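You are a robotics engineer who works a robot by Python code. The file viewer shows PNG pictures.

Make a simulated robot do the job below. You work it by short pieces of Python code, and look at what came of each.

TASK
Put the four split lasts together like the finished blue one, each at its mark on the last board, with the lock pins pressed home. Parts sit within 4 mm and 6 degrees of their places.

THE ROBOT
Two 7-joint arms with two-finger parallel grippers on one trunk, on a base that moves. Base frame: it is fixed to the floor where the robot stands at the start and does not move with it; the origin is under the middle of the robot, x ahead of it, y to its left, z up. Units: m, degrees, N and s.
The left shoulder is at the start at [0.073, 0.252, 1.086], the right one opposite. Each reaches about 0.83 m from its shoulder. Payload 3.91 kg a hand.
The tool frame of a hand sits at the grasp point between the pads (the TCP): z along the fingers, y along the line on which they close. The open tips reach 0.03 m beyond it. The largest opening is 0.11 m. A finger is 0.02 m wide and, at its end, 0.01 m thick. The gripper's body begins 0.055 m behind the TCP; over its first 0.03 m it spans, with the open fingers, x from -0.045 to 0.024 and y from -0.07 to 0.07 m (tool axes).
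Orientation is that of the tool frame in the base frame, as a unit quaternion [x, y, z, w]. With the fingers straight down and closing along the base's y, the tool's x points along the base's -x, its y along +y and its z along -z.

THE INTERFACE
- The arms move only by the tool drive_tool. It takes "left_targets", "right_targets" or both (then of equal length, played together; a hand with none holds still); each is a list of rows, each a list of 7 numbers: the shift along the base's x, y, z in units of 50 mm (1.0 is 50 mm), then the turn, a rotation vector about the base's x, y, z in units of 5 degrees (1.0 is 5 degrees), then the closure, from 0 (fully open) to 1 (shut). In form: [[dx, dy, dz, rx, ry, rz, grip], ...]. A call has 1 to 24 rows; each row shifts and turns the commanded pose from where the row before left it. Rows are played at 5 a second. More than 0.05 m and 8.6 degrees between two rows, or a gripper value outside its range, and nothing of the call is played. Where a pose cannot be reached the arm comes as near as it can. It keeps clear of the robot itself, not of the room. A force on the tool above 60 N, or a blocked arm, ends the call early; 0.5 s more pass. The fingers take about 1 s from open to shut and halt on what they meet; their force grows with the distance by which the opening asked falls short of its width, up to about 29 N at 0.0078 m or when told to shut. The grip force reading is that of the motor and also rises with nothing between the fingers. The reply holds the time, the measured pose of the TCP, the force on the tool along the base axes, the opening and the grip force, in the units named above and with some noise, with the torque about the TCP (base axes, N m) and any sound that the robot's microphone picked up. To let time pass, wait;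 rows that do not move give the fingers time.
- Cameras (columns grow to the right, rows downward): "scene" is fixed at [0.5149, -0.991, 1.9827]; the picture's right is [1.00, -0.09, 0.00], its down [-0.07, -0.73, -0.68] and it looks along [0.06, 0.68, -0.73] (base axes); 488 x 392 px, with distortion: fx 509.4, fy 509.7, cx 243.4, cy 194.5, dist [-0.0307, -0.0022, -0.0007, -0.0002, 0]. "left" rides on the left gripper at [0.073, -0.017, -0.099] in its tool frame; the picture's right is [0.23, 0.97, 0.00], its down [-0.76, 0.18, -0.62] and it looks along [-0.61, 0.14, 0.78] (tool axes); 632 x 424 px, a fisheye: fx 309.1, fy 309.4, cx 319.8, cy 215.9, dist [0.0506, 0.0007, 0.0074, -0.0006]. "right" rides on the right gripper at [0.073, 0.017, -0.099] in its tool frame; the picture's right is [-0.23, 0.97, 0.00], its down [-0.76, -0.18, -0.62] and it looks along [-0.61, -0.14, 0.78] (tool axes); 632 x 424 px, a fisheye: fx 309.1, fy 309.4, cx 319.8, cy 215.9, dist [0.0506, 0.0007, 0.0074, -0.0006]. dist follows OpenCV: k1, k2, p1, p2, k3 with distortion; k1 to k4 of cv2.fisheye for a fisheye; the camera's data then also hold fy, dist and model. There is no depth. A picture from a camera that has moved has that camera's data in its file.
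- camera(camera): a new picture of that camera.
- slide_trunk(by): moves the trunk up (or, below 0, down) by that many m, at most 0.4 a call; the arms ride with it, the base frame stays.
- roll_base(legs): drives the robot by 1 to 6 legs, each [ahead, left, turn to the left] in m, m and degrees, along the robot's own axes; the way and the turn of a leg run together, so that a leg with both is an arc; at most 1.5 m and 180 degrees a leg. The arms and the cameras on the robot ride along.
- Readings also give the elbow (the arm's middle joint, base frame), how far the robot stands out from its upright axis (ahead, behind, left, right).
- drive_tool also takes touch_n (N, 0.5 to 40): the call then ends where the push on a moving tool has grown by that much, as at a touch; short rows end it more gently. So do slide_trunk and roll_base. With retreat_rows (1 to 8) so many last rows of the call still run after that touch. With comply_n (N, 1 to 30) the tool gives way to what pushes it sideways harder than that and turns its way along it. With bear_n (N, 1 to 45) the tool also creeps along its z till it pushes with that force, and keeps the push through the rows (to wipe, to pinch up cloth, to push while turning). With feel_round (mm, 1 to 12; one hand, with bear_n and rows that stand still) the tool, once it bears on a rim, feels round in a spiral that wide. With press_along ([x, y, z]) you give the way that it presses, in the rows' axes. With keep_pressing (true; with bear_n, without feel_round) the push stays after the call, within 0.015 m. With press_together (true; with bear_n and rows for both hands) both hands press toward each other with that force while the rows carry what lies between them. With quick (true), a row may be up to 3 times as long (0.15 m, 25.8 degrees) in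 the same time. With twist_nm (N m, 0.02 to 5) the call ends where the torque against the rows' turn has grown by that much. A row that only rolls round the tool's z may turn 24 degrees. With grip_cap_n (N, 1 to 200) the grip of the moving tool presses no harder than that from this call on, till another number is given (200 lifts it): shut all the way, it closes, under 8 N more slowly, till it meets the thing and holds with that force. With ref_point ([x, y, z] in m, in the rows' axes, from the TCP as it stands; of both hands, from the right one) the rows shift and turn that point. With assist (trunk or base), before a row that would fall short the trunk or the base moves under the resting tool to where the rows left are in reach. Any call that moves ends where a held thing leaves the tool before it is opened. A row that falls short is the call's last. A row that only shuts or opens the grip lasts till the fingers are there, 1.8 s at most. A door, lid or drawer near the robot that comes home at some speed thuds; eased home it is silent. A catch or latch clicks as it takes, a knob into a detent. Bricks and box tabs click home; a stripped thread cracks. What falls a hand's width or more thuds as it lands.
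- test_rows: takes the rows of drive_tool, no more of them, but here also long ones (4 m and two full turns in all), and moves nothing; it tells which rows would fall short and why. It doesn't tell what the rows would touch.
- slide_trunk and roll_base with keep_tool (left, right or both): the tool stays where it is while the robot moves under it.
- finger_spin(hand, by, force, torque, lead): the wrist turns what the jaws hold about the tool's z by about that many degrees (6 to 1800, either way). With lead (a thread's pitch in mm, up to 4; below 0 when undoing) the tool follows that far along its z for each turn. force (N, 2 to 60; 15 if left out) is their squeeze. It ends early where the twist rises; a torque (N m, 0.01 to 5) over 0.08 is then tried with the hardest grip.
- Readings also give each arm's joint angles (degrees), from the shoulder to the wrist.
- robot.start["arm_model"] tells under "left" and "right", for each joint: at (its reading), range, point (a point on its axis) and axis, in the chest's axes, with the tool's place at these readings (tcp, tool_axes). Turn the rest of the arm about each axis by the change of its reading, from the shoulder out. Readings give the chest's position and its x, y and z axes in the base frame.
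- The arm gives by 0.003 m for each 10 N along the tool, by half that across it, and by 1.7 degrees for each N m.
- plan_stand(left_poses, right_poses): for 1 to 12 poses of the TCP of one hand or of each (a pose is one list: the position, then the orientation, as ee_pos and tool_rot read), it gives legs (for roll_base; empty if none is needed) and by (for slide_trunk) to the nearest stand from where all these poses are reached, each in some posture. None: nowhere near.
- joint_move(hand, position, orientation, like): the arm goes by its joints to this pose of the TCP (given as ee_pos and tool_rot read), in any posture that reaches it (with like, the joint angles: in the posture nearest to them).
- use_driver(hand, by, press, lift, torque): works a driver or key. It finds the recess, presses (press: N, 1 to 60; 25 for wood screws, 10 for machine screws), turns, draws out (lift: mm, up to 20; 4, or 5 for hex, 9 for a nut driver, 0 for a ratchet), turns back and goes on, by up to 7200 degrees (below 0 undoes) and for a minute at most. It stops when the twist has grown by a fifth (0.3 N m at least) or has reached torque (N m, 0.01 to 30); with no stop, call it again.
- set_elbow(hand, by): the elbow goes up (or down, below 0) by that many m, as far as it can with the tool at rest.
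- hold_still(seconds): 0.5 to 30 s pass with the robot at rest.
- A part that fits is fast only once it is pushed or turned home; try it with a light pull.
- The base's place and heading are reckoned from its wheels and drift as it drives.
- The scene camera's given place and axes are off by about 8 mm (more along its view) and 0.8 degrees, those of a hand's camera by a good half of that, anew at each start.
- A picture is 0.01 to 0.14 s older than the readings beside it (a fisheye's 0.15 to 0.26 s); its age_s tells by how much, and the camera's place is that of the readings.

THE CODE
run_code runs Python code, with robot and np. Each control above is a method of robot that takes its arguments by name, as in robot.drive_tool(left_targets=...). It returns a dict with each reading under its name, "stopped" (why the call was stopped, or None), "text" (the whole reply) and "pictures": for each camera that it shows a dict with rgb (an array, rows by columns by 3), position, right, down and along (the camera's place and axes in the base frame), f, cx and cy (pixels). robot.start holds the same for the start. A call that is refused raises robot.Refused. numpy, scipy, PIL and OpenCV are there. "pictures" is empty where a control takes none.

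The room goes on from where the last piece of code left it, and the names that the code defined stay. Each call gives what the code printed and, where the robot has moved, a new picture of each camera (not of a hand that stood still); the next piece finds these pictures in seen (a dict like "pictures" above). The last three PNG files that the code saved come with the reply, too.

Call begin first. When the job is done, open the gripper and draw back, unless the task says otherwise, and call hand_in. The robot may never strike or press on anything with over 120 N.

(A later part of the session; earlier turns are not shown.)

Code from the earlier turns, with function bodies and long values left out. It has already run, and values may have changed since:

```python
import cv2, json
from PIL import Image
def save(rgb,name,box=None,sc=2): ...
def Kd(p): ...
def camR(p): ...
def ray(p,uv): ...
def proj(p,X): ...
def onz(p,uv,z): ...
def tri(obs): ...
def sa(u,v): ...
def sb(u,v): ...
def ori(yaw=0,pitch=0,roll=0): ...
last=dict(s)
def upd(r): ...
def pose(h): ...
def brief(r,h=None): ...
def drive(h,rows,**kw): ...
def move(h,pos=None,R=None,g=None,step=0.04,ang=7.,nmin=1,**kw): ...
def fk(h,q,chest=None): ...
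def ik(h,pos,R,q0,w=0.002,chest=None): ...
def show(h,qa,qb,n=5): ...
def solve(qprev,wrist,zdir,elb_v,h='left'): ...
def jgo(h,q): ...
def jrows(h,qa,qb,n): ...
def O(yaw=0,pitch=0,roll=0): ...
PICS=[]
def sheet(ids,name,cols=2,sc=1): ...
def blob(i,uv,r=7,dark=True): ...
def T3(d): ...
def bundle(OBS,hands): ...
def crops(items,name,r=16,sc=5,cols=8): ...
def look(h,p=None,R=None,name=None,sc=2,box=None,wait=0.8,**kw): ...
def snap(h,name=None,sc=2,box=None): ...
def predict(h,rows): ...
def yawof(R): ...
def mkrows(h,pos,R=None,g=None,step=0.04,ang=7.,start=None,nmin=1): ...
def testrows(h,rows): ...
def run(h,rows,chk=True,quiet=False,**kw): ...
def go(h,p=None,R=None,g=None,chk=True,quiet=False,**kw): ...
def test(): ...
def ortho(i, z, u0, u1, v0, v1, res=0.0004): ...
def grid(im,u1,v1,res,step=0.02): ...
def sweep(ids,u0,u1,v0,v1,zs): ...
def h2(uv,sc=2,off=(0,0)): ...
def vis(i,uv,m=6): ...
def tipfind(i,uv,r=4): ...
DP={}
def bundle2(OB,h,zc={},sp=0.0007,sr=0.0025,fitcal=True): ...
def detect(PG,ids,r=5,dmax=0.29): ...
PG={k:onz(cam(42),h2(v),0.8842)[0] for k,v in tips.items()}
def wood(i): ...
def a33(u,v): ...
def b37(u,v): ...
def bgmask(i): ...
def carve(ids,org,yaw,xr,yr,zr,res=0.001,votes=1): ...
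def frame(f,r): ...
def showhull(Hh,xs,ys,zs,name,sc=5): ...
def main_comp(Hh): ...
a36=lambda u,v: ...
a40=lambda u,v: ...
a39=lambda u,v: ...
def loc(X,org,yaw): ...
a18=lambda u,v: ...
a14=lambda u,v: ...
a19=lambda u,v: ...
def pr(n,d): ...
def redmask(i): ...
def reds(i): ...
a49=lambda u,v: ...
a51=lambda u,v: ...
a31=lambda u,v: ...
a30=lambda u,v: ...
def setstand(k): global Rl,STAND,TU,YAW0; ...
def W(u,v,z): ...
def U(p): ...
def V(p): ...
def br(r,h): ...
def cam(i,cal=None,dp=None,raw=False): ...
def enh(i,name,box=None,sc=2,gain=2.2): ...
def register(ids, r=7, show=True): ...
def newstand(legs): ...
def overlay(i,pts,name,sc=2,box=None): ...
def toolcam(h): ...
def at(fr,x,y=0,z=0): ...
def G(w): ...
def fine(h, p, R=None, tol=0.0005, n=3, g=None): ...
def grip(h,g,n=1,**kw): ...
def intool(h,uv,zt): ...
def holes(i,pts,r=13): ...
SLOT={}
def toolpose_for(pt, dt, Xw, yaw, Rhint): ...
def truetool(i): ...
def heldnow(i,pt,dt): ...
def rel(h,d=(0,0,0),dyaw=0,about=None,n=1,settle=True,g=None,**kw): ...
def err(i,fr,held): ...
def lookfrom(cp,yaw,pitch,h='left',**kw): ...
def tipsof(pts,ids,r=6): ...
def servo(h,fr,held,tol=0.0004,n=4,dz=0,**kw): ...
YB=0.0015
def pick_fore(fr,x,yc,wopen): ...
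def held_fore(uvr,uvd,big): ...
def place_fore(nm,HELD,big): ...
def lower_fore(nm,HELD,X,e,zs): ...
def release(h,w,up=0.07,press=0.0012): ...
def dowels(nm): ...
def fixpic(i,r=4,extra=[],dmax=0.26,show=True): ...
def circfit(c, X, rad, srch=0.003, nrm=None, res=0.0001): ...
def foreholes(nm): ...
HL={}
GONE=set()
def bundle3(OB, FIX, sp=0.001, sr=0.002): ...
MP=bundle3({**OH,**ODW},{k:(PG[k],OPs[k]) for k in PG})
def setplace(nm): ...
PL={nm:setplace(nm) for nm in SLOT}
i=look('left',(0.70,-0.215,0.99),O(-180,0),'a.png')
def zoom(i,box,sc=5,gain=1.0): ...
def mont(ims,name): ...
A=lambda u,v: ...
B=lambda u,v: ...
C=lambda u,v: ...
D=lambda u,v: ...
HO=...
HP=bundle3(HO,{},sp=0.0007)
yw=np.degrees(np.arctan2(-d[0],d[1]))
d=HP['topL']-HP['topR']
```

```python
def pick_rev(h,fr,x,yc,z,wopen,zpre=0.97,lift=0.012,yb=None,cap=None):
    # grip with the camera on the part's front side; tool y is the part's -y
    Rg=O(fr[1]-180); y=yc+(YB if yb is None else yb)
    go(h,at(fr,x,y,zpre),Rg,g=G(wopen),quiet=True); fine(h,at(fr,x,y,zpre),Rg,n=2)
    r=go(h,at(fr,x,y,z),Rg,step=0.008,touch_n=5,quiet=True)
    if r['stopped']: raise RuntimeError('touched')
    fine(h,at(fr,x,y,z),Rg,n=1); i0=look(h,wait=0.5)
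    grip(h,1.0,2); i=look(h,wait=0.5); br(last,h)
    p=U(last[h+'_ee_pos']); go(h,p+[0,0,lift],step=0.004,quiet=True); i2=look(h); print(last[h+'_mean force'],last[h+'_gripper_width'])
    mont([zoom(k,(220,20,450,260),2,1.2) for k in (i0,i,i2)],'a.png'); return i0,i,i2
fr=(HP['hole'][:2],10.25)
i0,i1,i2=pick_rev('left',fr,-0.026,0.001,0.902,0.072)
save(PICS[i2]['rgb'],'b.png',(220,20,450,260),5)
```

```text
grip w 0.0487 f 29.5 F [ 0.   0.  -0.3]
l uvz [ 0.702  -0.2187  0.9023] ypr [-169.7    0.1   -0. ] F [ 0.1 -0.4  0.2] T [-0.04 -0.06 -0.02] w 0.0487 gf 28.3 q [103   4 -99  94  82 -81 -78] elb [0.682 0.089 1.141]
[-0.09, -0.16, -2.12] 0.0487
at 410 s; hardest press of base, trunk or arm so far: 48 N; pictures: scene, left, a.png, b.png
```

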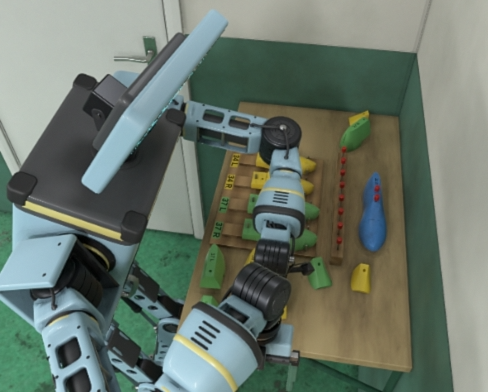

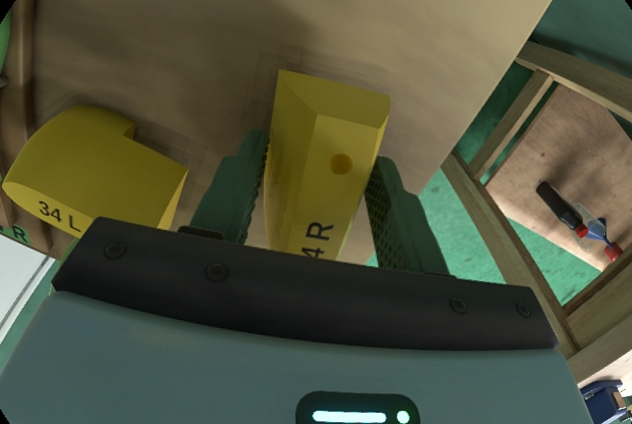

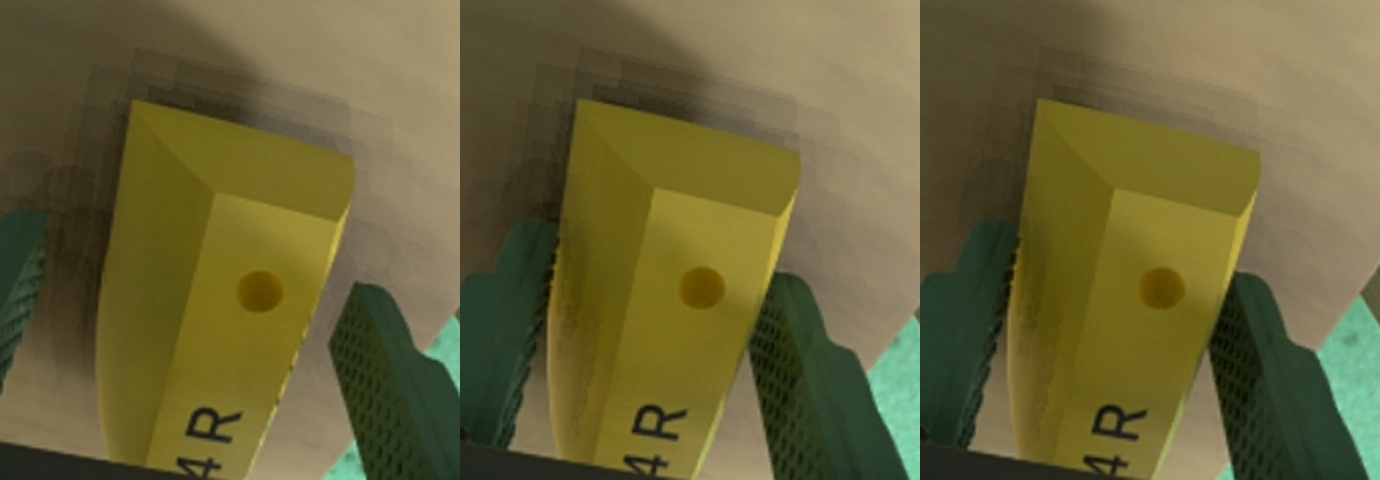

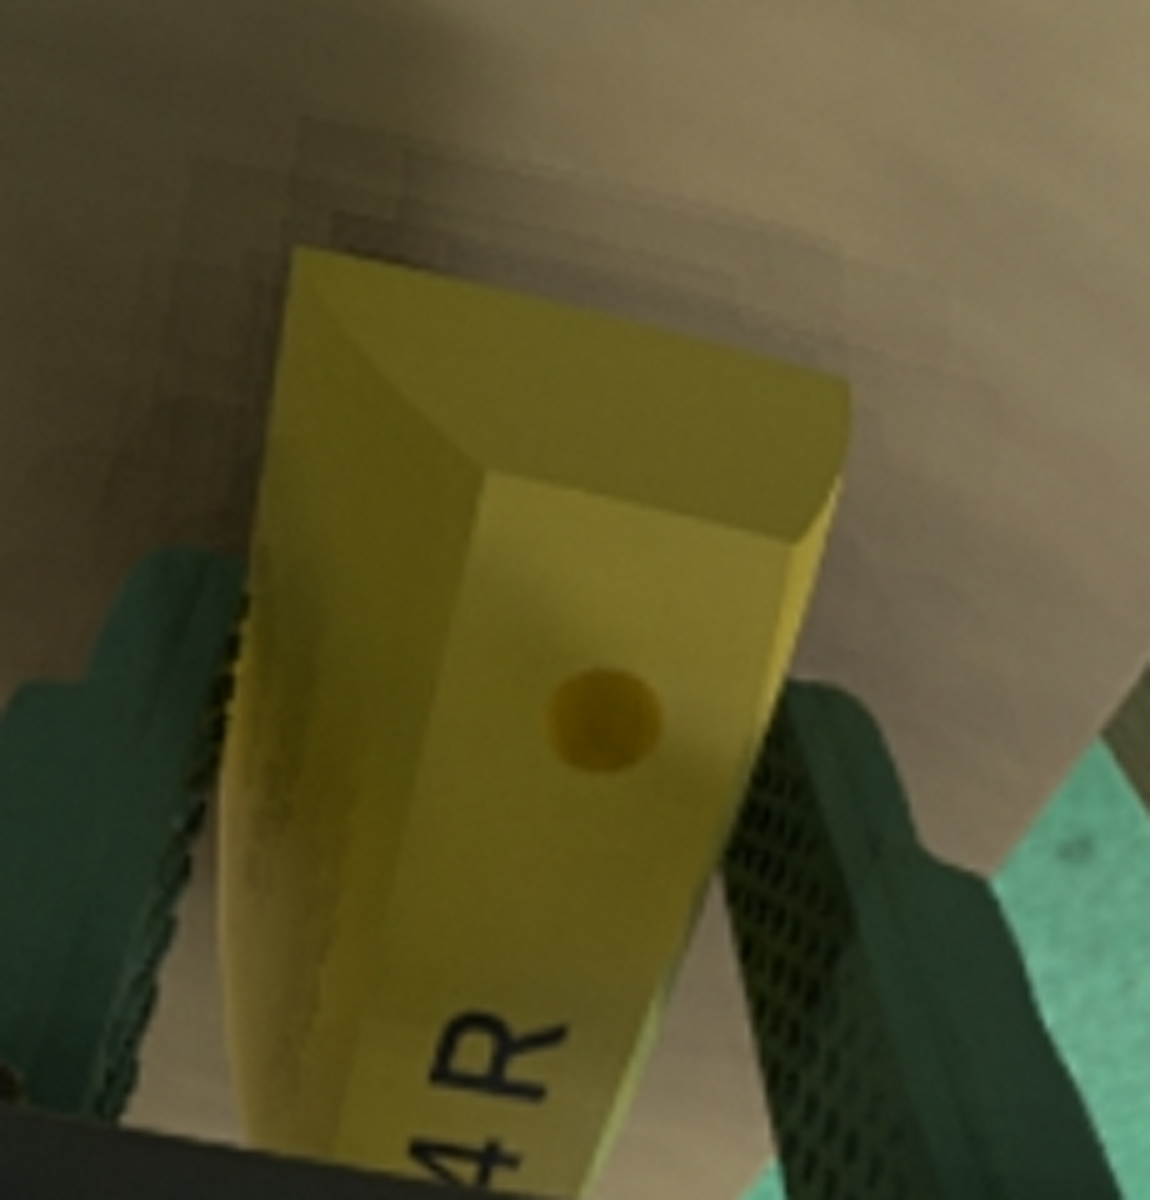

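```python
Z=lambda u,v:h2((u,v),5,(220,20))
zg=U(PICS[i1]['tcp'])[2]
pts={'hole':(Z(604,721),0.9183),'botL':(Z(295,244),0.870),'botR':(Z(851,383),0.870),'topL':(Z(486,469),0.916),'topR':(Z(795,544),0.916)}
P={k:intool('left',uv,zg-z) for k,(uv,z) in pts.items()}
for k in P: print(k,(P[k]*1000).round(2))
for a,b in (('botL','botR'),('topL','topR')): d=P[a]-P[b]; print(np.degrees(np.arctan2(d[0],-d[1])),np.linalg.norm(d))
```

```text
hole [ 23.29   2.9  -16.  ]
botL [ 37.75 -25.26  32.3 ]
botR [37.51 25.21 32.3 ]
topL [ 37.22  -8.21 -13.7 ]
topR [ 37.23  11.51 -13.7 ]
0.2698520924056553 0.050477375402323665
-0.02601139488751367 0.01971980683591251
at 410 s; hardest press of base, trunk or arm so far: 48 N; pictures: none, as the robot has not moved
```

```python
def shift(fr,dx,dy=0): return (at(fr,dx,dy)[:2],fr[1])
def hover(h,nm,HELD,tgt,ztop,zcarry=1.01,gap=0.024,yawhint=-180,via=None):
    pt,Rt=toolpose_for(*HELD,at(tgt,0,0,ztop),tgt[1],O(yawhint))
    p=U(last[h+'_ee_pos']); go(h,[p[0],p[1],zcarry],step=0.02,quiet=True)
    for v in (via or []): go(h,*v,step=0.025,ang=7,quiet=True)
    go(h,[pt[0],pt[1],zcarry],Rt,step=0.025,ang=7,quiet=True)
    go(h,pt+[0,0,gap+0.02],Rt,step=0.015,quiet=True)
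    i=look(h,wait=0.5); fixpic(i); X,e,dy=err(i,tgt,HELD)
    rel(h,[-e[0],-e[1],ztop+gap-X[2]],-dy,X,n=3)
    i,X,e,dy=servo(h,tgt,HELD,tol=0.0006,n=2); fixpic(i); br(last,h)
    overlay(i,list(PG.values())+list(HL.values()),'a.png'); return i,X,e,dy
HELD=(P['hole']*[1,1,1],np.array([1,0.002,0]))
tgt=shift(PL['34R'],-0.0006)
i,X,e,dy=hover('left','34R',HELD,tgt,0.941)
```

```text
fix 121 n 10 dp mm [-0.9  0.4 -0.5] deg [ 0.03  0.   -0.23] res 0.15
err mm [0.28 3.47] yaw -0.33 z 0.986
err mm [-1.85 -0.01] yaw 0.15 z 0.965
err mm [-0.14  0.4 ] yaw 0.17 z 0.9647
fix 123 n 10 dp mm [-0.1  0.2  1.2] deg [-0.04  0.01 -0.07] res 0.2
l uvz [0.6053 0.2093 0.9493] ypr [179.9   0.2   0.3] F [ 1.3  0.3 -2. ] T [ 0.01 -0.03 -0.04] w 0.0483 gf 28.2 q [ 102   89  -93  139   81  -82 -130] elb [0.39  0.426 1.181]
at 420 s; hardest press of base, trunk or arm so far: 48 N; pictures: scene, left, a.png
```

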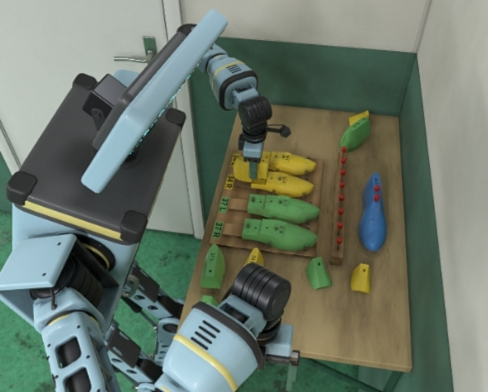

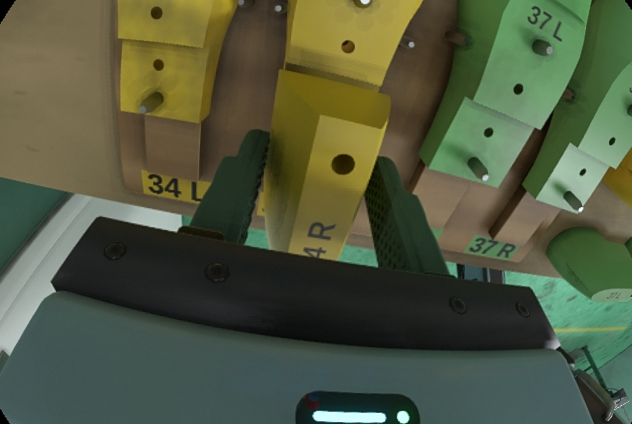

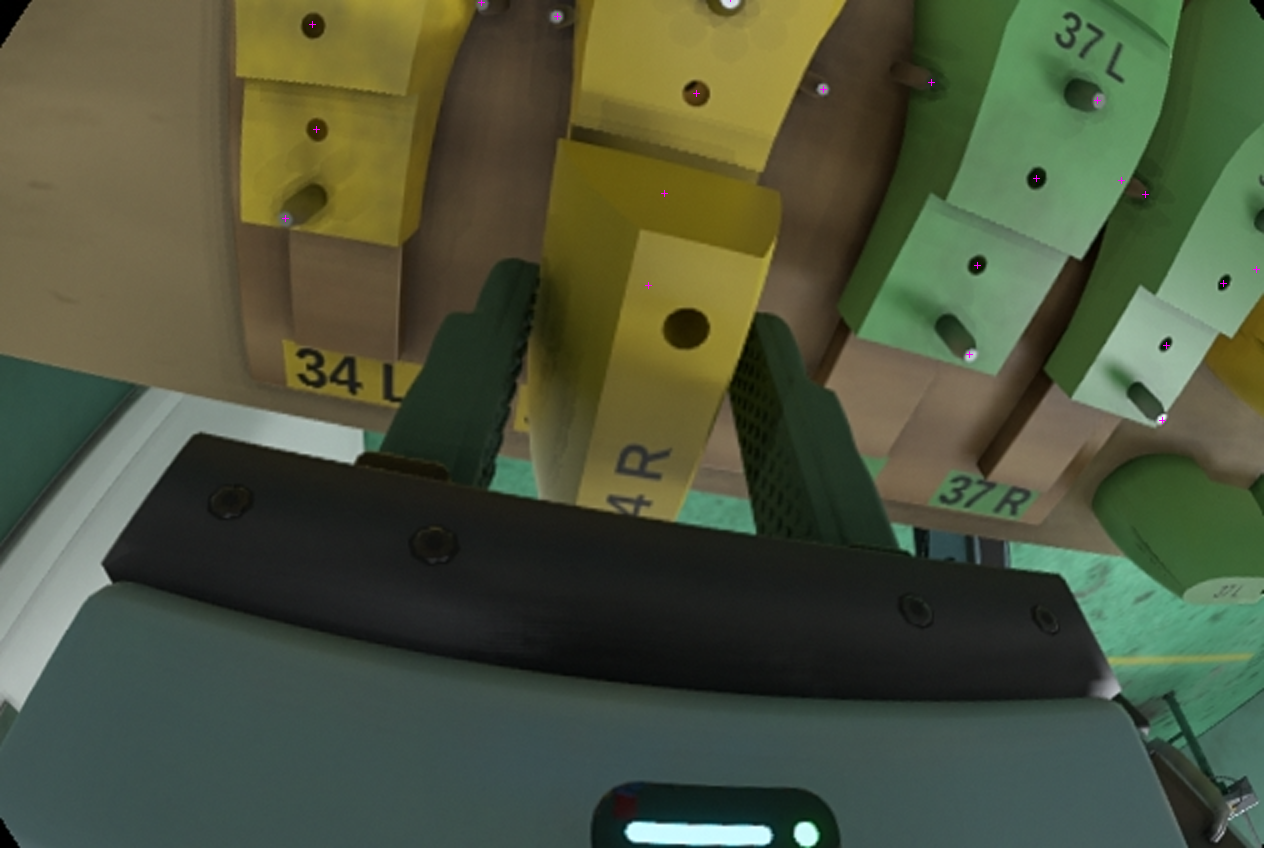

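```python
def descend(h,dz,HELD,tgt,f=5,lat=(0,0),step=0.002,name=None):
    r=rel(h,[lat[0],lat[1],-dz],n=max(1,int(np.ceil(dz/step))),touch_n=f); st=r['stopped']
    i=look(h,wait=0.5); fixpic(i,show=False); X,e,dy=err(i,tgt,HELD); print('stopped' if st else 'free','F',V(last[h+'_mean force']).round(1),'T',V(last[h+'_torque']).round(2),'w',last[h+'_gripper_width'])
    if name: save(PICS[i]['rgb'],name,(200,0,470,260),4)
    return st,i,X,e
st,i,X,e=descend('left',0.012,HELD,PL['34R'],name='a.png')
```

```text
l uvz [0.6064 0.208  0.9421] ypr [179.9   0.2   0.3] F [ 0.8 -0.9 -0.9] T [ 0.01 -0.04  0.  ] w 0.0483 gf 28.6 q [ 101   88  -94  138   80  -81 -129] elb [0.391 0.424 1.184]
  >> stopped in row 5 (left hand): the force on the tool changed by as much as was asked; the commanded pose now lies on the row's line, as far along as the tool got
err mm [-0.3  -0.71] yaw 0.18 z 0.9584
stopped F [-0.2 -0.2 -2.5] T [0.02 0.01 0.  ] w 0.0483
at 422 s; hardest press of base, trunk or arm so far: 48 N; pictures: scene, left, a.png
```

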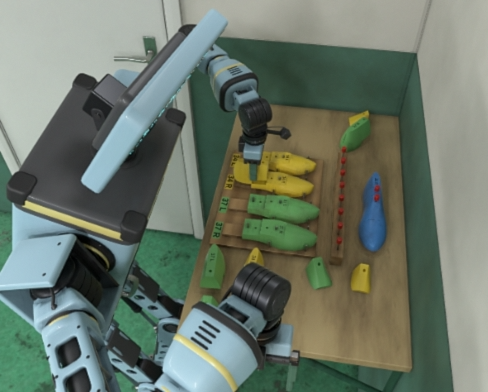

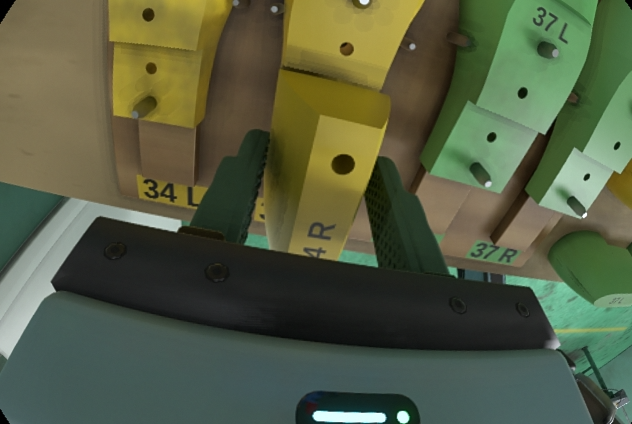

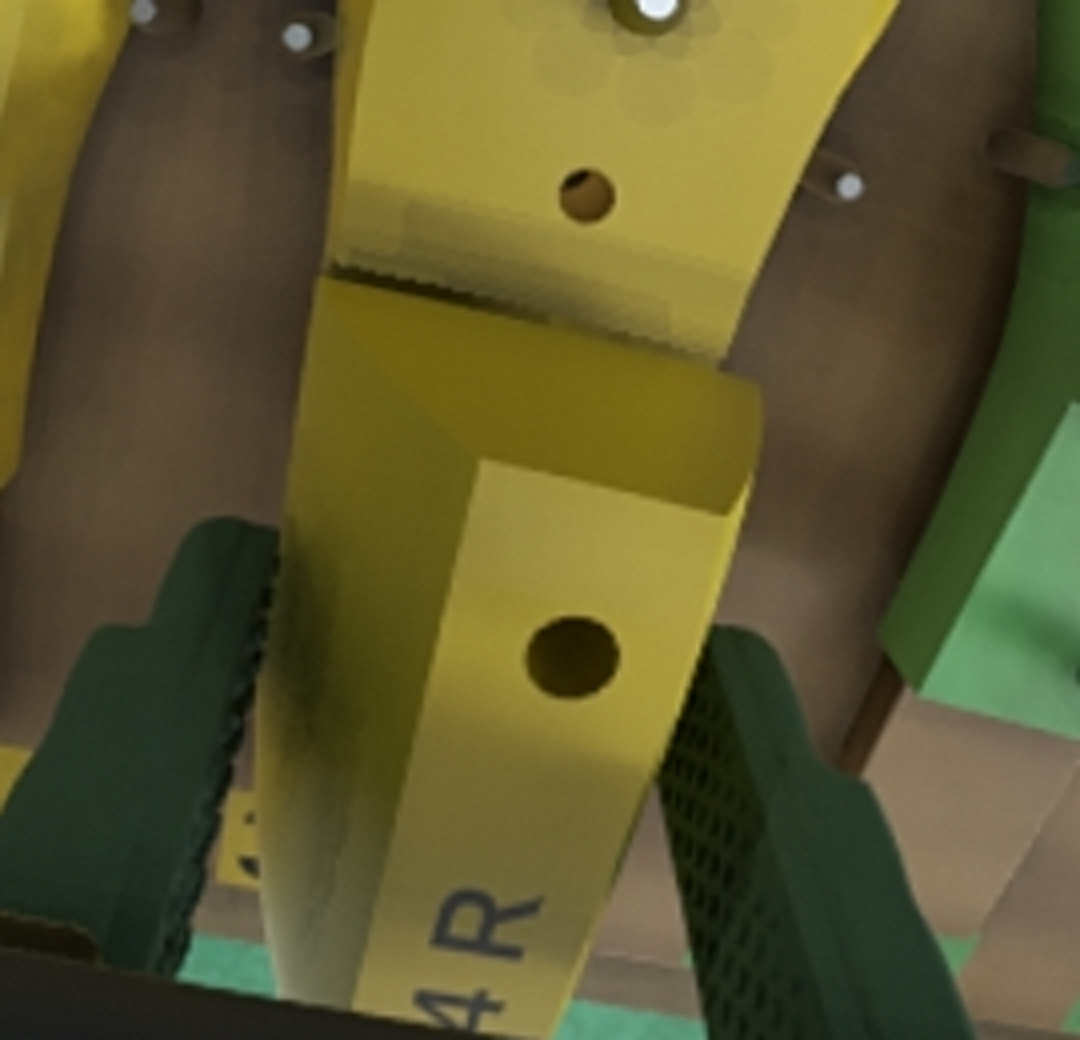

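```python
rel('left',[0,0,0.003]); i,X,e,dy=servo('left',shift(PL['34R'],-0.0015,0.0002),HELD,tol=0.0004,n=3)
st,i,X,e=descend('left',0.008,HELD,PL['34R'],step=0.001,name='a.png')
```

```text
err mm [1.11 0.12] yaw 0.15 z 0.9615
err mm [ 0.3  -0.17] yaw 0.16 z 0.9609
l uvz [0.6049 0.2088 0.9429] ypr [179.9   0.2   0.3] F [ 0.1 -0.1 -1.1] T [-0.01 -0.05  0.05] w 0.0483 gf 28.9 q [ 101   88  -93  138   80  -81 -129] elb [0.391 0.425 1.185]
  >> stopped in row 5 (left hand): the force on the tool changed by as much as was asked; the commanded pose now lies on the row's line, as far along as the tool got
err mm [-0.79 -0.6 ] yaw 0.16 z 0.9588
stopped F [-0.1  0.3 -2.1] T [ 0.02 -0.03 -0.04] w 0.0483
at 426 s; hardest press of base, trunk or arm so far: 48 N; pictures: scene, a.png
```

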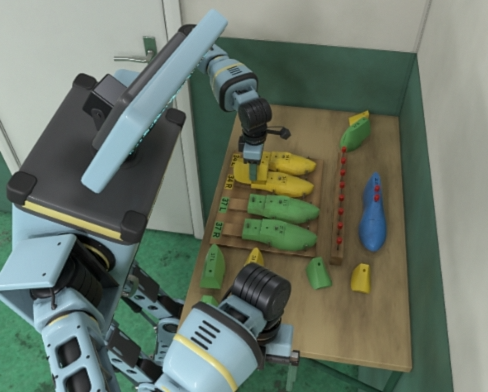

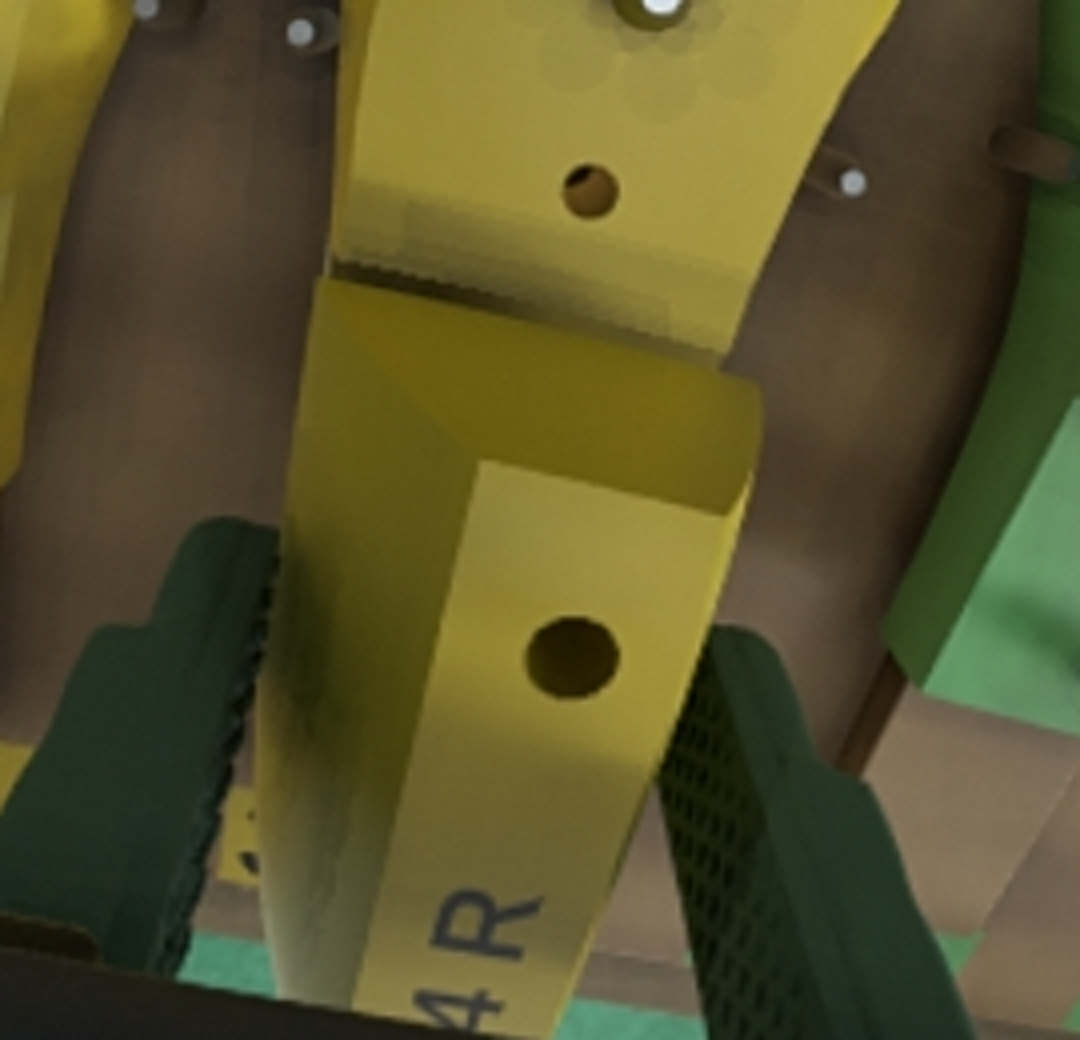

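```python
def wrench(h,n=8):
    F=[];T=[]
    for k in range(n):
        r=upd(robot.hold_still(seconds=0.5)); F.append(r[h+'_mean force']); T.append(r[h+'_torque'])
    return V(np.mean(F,0)),V(np.mean(T,0))
F0,T0=wrench('left'); print(F0,T0)
rel('left',[0,0,-0.003],n=3); F1,T1=wrench('left'); print(F1,T1,U(last['left_ee_pos']))
dF,dT=F1-F0,T1-T0
for zc in (-0.033,-0.05):
    print('contact at',(-(dT[1]-zc*dF[0])/dF[2]*1000).round(1),((dT[0]+zc*dF[1])/dF[2]*1000).round(1),'mm from the TCP if z',zc)
i=look('left',wait=0.5); fixpic(i); err(i,PL['34R'],HELD); save(PICS[i]['rgb'],'a.png',(200,0,470,260),4)
```

```text
[-0.0868  0.0114 -1.9575] [ 0.0065 -0.0306 -0.0075]
[0.8918 0.7421 5.2525] [-0.1245 -0.0176  0.02  ] [0.6052 0.2072 0.9436]
contact at -6.3 -21.5 mm from the TCP if z -0.033
contact at -8.6 -23.2 mm from the TCP if z -0.05
fix 128 n 11 dp mm [-1.   0.8  0.3] deg [ 0.02  0.01 -0.13] res 0.17
err mm [-0.87 -1.69] yaw -0.35 z 0.9583
at 436 s; hardest press of base, trunk or arm so far: 48 N; pictures: scene, a.png
```

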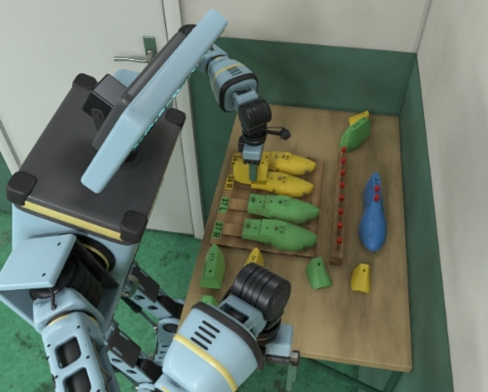

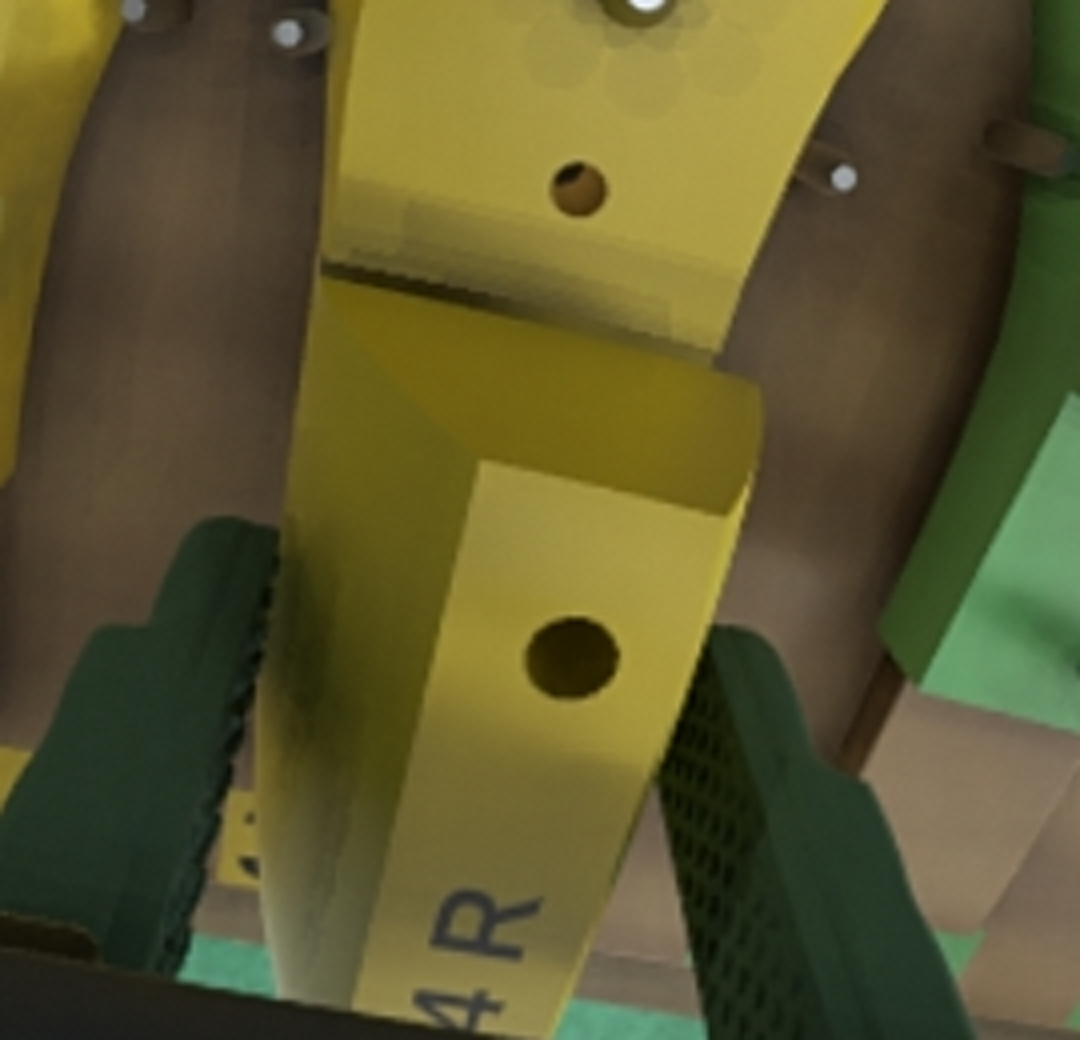

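```python
rel('left',[0,0,0.005]); i,X,e,dy=servo('left',shift(PL['34R'],-0.0024,0.0004),HELD,tol=0.0004,n=3)
st,i,X,e=descend('left',0.007,HELD,PL['34R'],step=0.001,name='a.png')
```

```text
err mm [ 1.75 -1.55] yaw -0.39 z 0.9602
err mm [-0.31 -0.43] yaw 0.1 z 0.9602
err mm [-0.37  0.68] yaw 0.15 z 0.9605
err mm [-0.07 -0.25] yaw 0.09 z 0.9611
err mm [-1.98  0.1 ] yaw 0.06 z 0.9537
free F [-0.2 -0.4 -1.7] T [ 0.01 -0.02 -0.04] w 0.0483
at 443 s; hardest press of base, trunk or arm so far: 48 N; pictures: scene, left, a.png
```

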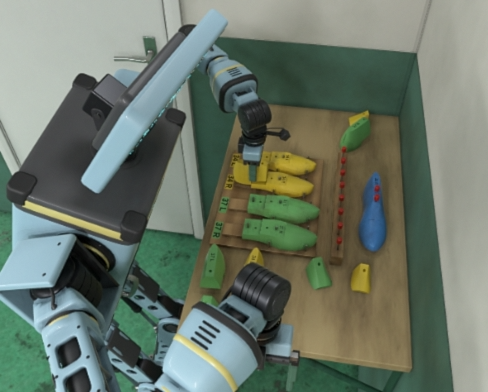

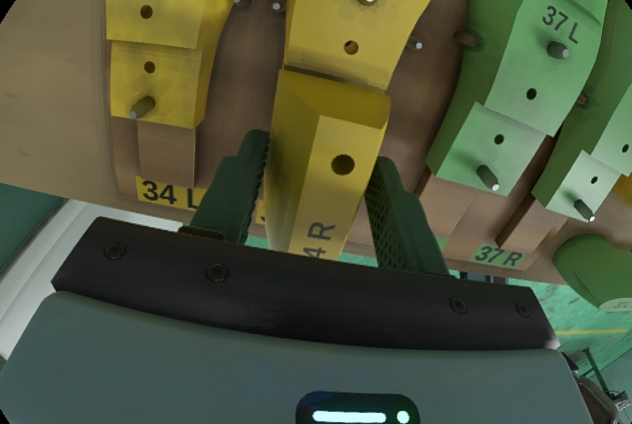

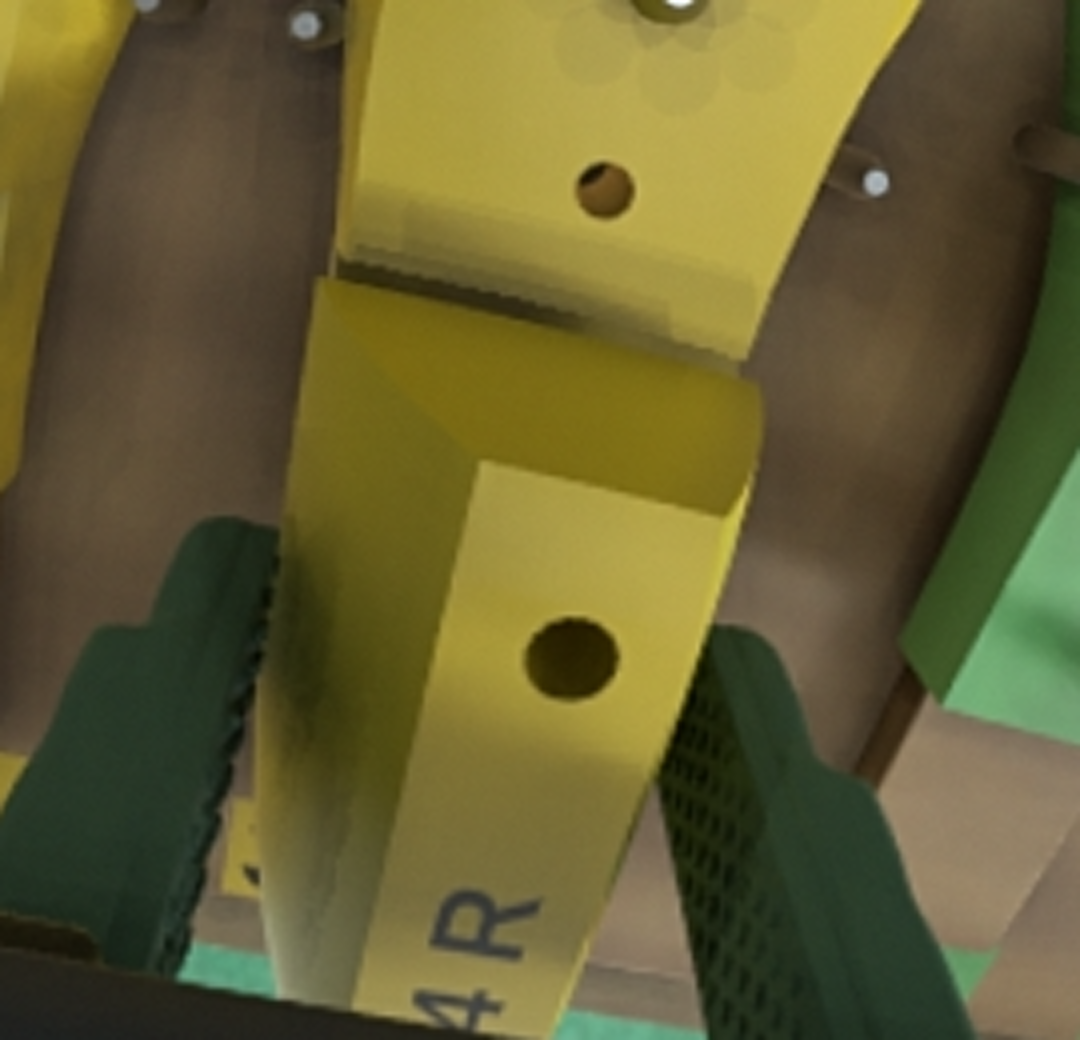

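```python
st,i,X,e=descend('left',0.005,HELD,PL['34R'],lat=(0.0005,0),step=0.001)
if not st: st,i,X,e=descend('left',0.011,HELD,PL['34R'],step=0.0015,f=6,name='a.png')
```

```text
err mm [-1.87 -0.03] yaw 0.07 z 0.9491
free F [ 0.1 -0.  -2. ] T [ 0.02 -0.04 -0.01] w 0.0483
l uvz [0.6022 0.2085 0.9251] ypr [-179.9    0.2   -0.1] F [ 0.6 -0.  -1.6] T [ 0.02 -0.06 -0.02] w 0.0483 gf 28.9 q [  98   88  -94  138   77  -79 -128] elb [0.395 0.426 1.178]
  >> stopped in row 8 (left hand): the force on the tool changed by as much as was asked; the commanded pose now lies on the row's line, as far along as the tool got
err mm [-2.57 -0.91] yaw 0.16 z 0.9412
stopped F [-0.3 -0.2 -1.8] T [-0.01  0.02  0.02] w 0.0483
at 447 s; hardest press of base, trunk or arm so far: 48 N; pictures: scene, left, a.png
```

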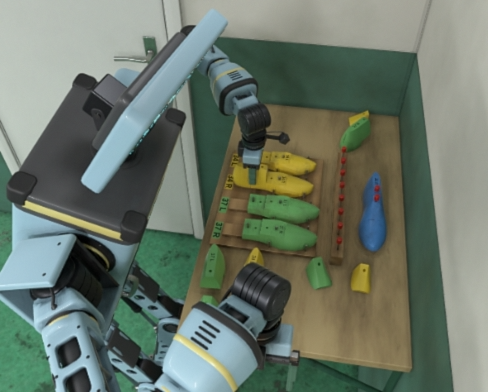

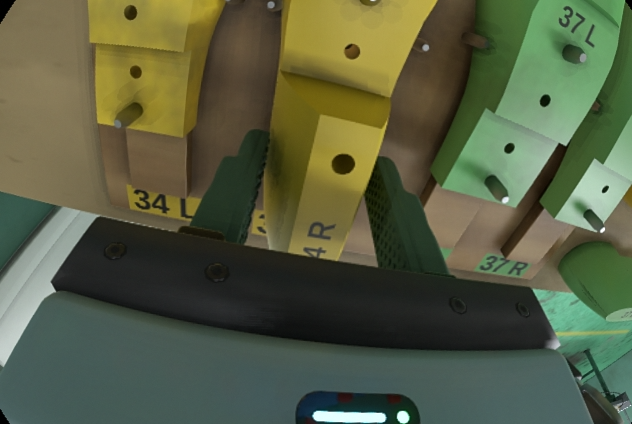

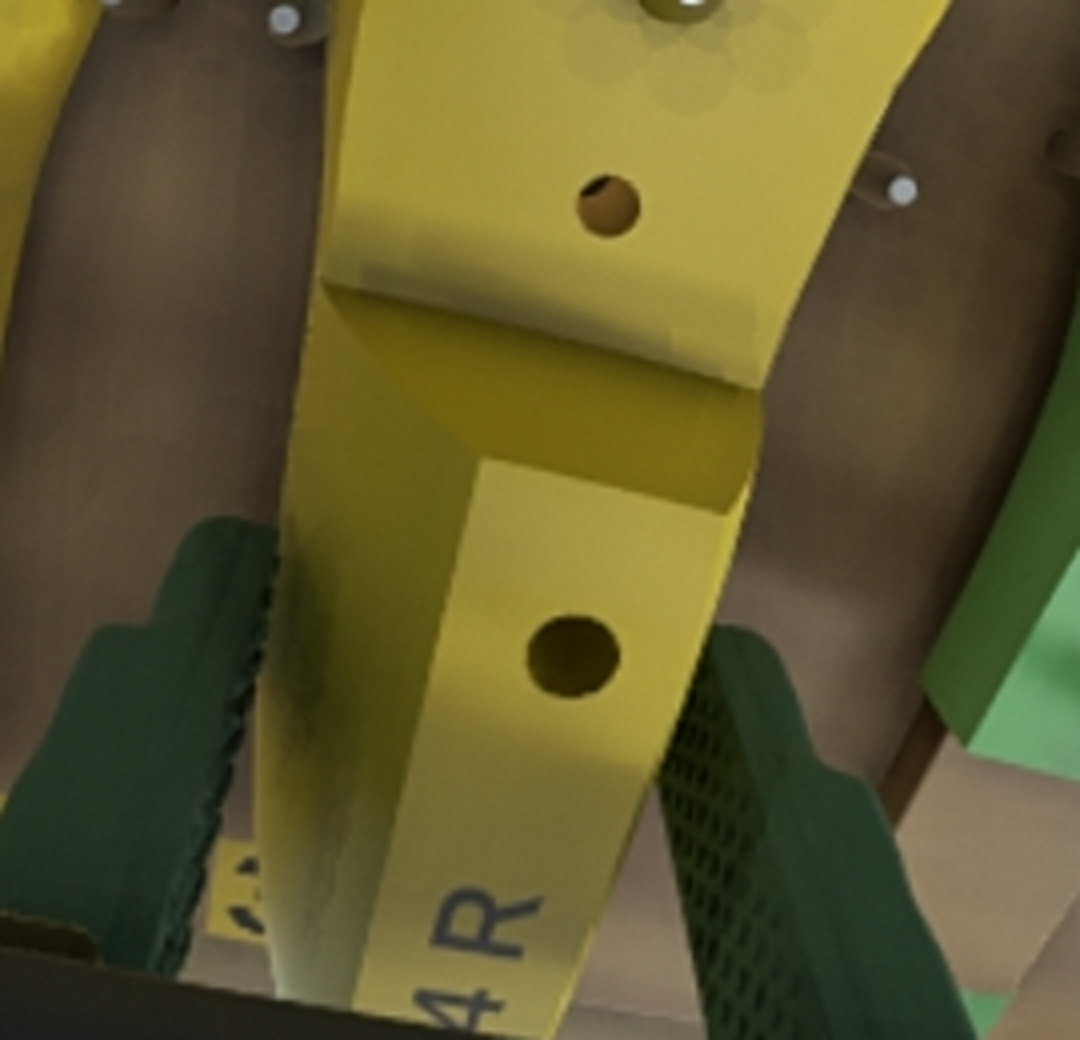

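```python
def holepos(i,X,rad=0.0029,srch=0.003,nrm=None): return circfit(cam(i),X,rad,srch,nrm)
Y,sc,rr=holepos(i,HL['hf34R']); print(loc(Y,*PL['34R']),sc,rr, 'was',loc(HL['hf34R'],*PL['34R']))
```

```text
[ 27.2  -0.2 898.7] 0.4123256206512451 0.003074 was [ 27.9   0.  898.7]
at 447 s; hardest press of base, trunk or arm so far: 48 N; pictures: none, as the robot has not moved
```

```python
rel('left',[0.001,0.0005,0]); i=look('left',wait=0.5); fixpic(i); err(i,PL['34R'],HELD); print(loc(holepos(i,HL['hf34R'])[0],*PL['34R']))
release('left',0.066,up=0.075,press=0.001)
GONE|={'dr34R','hr34R'}
i=lookfrom(at(PL['34R'],-0.0007,0,1.12),-180,20); fixpic(i); br(last,'left')
uv=proj(cam(i),at(PL['34R'],0,0,0.941))[0]; x,y=int(uv[0]),int(uv[1]); mont([zoom(i,(x-20,y-20,x+20,y+20),12,1.5),zoom(i,(max(0,x-110),0,x+110,260),3)],'a.png')
Y,sc,rr=holepos(i,at(PL['34R'],0,0,0.941),0.0034); print(loc(Y,*PL['34R']),sc,rr,loc(holepos(i,HL['hf34R'])[0],*PL['34R']),loc(cam(i)['position'],*PL['34R']))
```

```text
fix 136 n 10 dp mm [-1.   0.5  0.1] deg [-0.03  0.03 -0.2 ] res 0.23
err mm [-1.27 -0.58] yaw 0.09 z 0.9407
[ 27.8   0.  898.7]
l uvz [0.6048 0.2086 0.9247] ypr [-179.9    0.2   -0. ] F [-0.7  0.3  2.7] T [-0.07  0.07  0.03] w 0.0483 gf 28.0 q [  98   88  -94  138   77  -79 -129] elb [0.394 0.423 1.18 ]
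grip w 0.0664 f 0.1 F [0.  0.3 0. ]
NOT MOVED: left hand would fall short: row 2, 3 (row 2: joint 4 at its end (1 is at the shoulder); short by 0.006 m and 7.0 degrees; the last pose is in reach with the trunk moved by -0.2 m; with assist the robot looks for a place from which the rows are in reach)
Traceback (most recent call last):
  File "code65", line 3, in lookfrom
    R=O(yaw,pitch); p=np.array(cp)-(Rl*R).apply(TC[h]['position']); return look(h,p,R,**kw)
                                                                           ~~~~^^^^^^^^^^^^
  File "code29", line 4, in look
    if p is not None or R is not None: go(h,p,R,quiet=True,**kw)
                                       ~~^^^^^^^^^^^^^^^^^^^^^^^
  File "code39", line 47, in go
    return run(h,rows,chk,quiet,**kw)
  File "code39", line 28, in run
    if 'every row' not in t: print('NOT MOVED:',t); raise RuntimeError('reach')
                                                    ^^^^^^^^^^^^^^^^^^^^^^^^^^^
RuntimeError: reach
at 453 s; hardest press of base, trunk or arm so far: 48 N; pictures: scene, left
```

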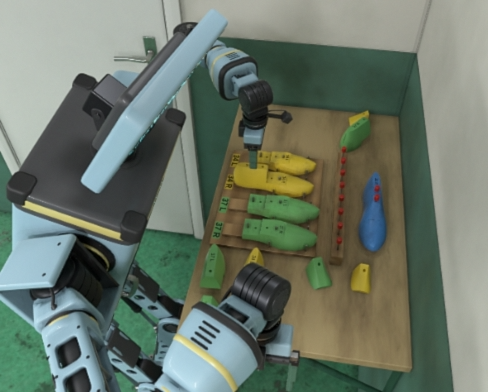

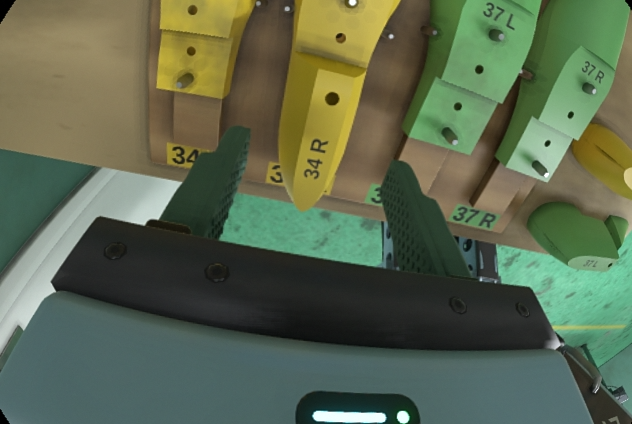

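```python
def checkhole(nm,x,ztop,name='a.png',h='left',yaw=0,cz=1.125):
    i=lookfrom(at(PL[nm],x,0,cz),yaw,18,h); fixpic(i)
    uv=proj(cam(i),at(PL[nm],x,0,ztop))[0]; X,Y_=int(uv[0]),int(uv[1]); mont([zoom(i,(X-20,max(0,Y_-20),X+20,Y_+20),12,1.5),zoom(i,(max(0,X-130),0,X+130,260),3)],name)
    Y,sc,rr=holepos(i,at(PL[nm],x,0,ztop),0.0034); print('top hole',loc(Y,*PL[nm]),round(sc,2),rr,'cam',loc(cam(i)['position'],*PL[nm])); return i
go('left',(0.66,0.21,1.04),O(-90,0),quiet=True)
i=checkhole('34R',0,0.941); print(loc(holepos(i,HL['hf34R'])[0],*PL['34R']))
```

```text
fix 137 n 7 dp mm [-0.9  0.3  0.1] deg [ 0.02  0.03 -0.24] res 0.18
top hole [  0.9   0.3 941. ] 0.32 0.002992 cam [   0.3    0.5 1126.4]
[ 28.1   0.  898.7]
at 460 s; hardest press of base, trunk or arm so far: 48 N; pictures: scene, left, a.png
```

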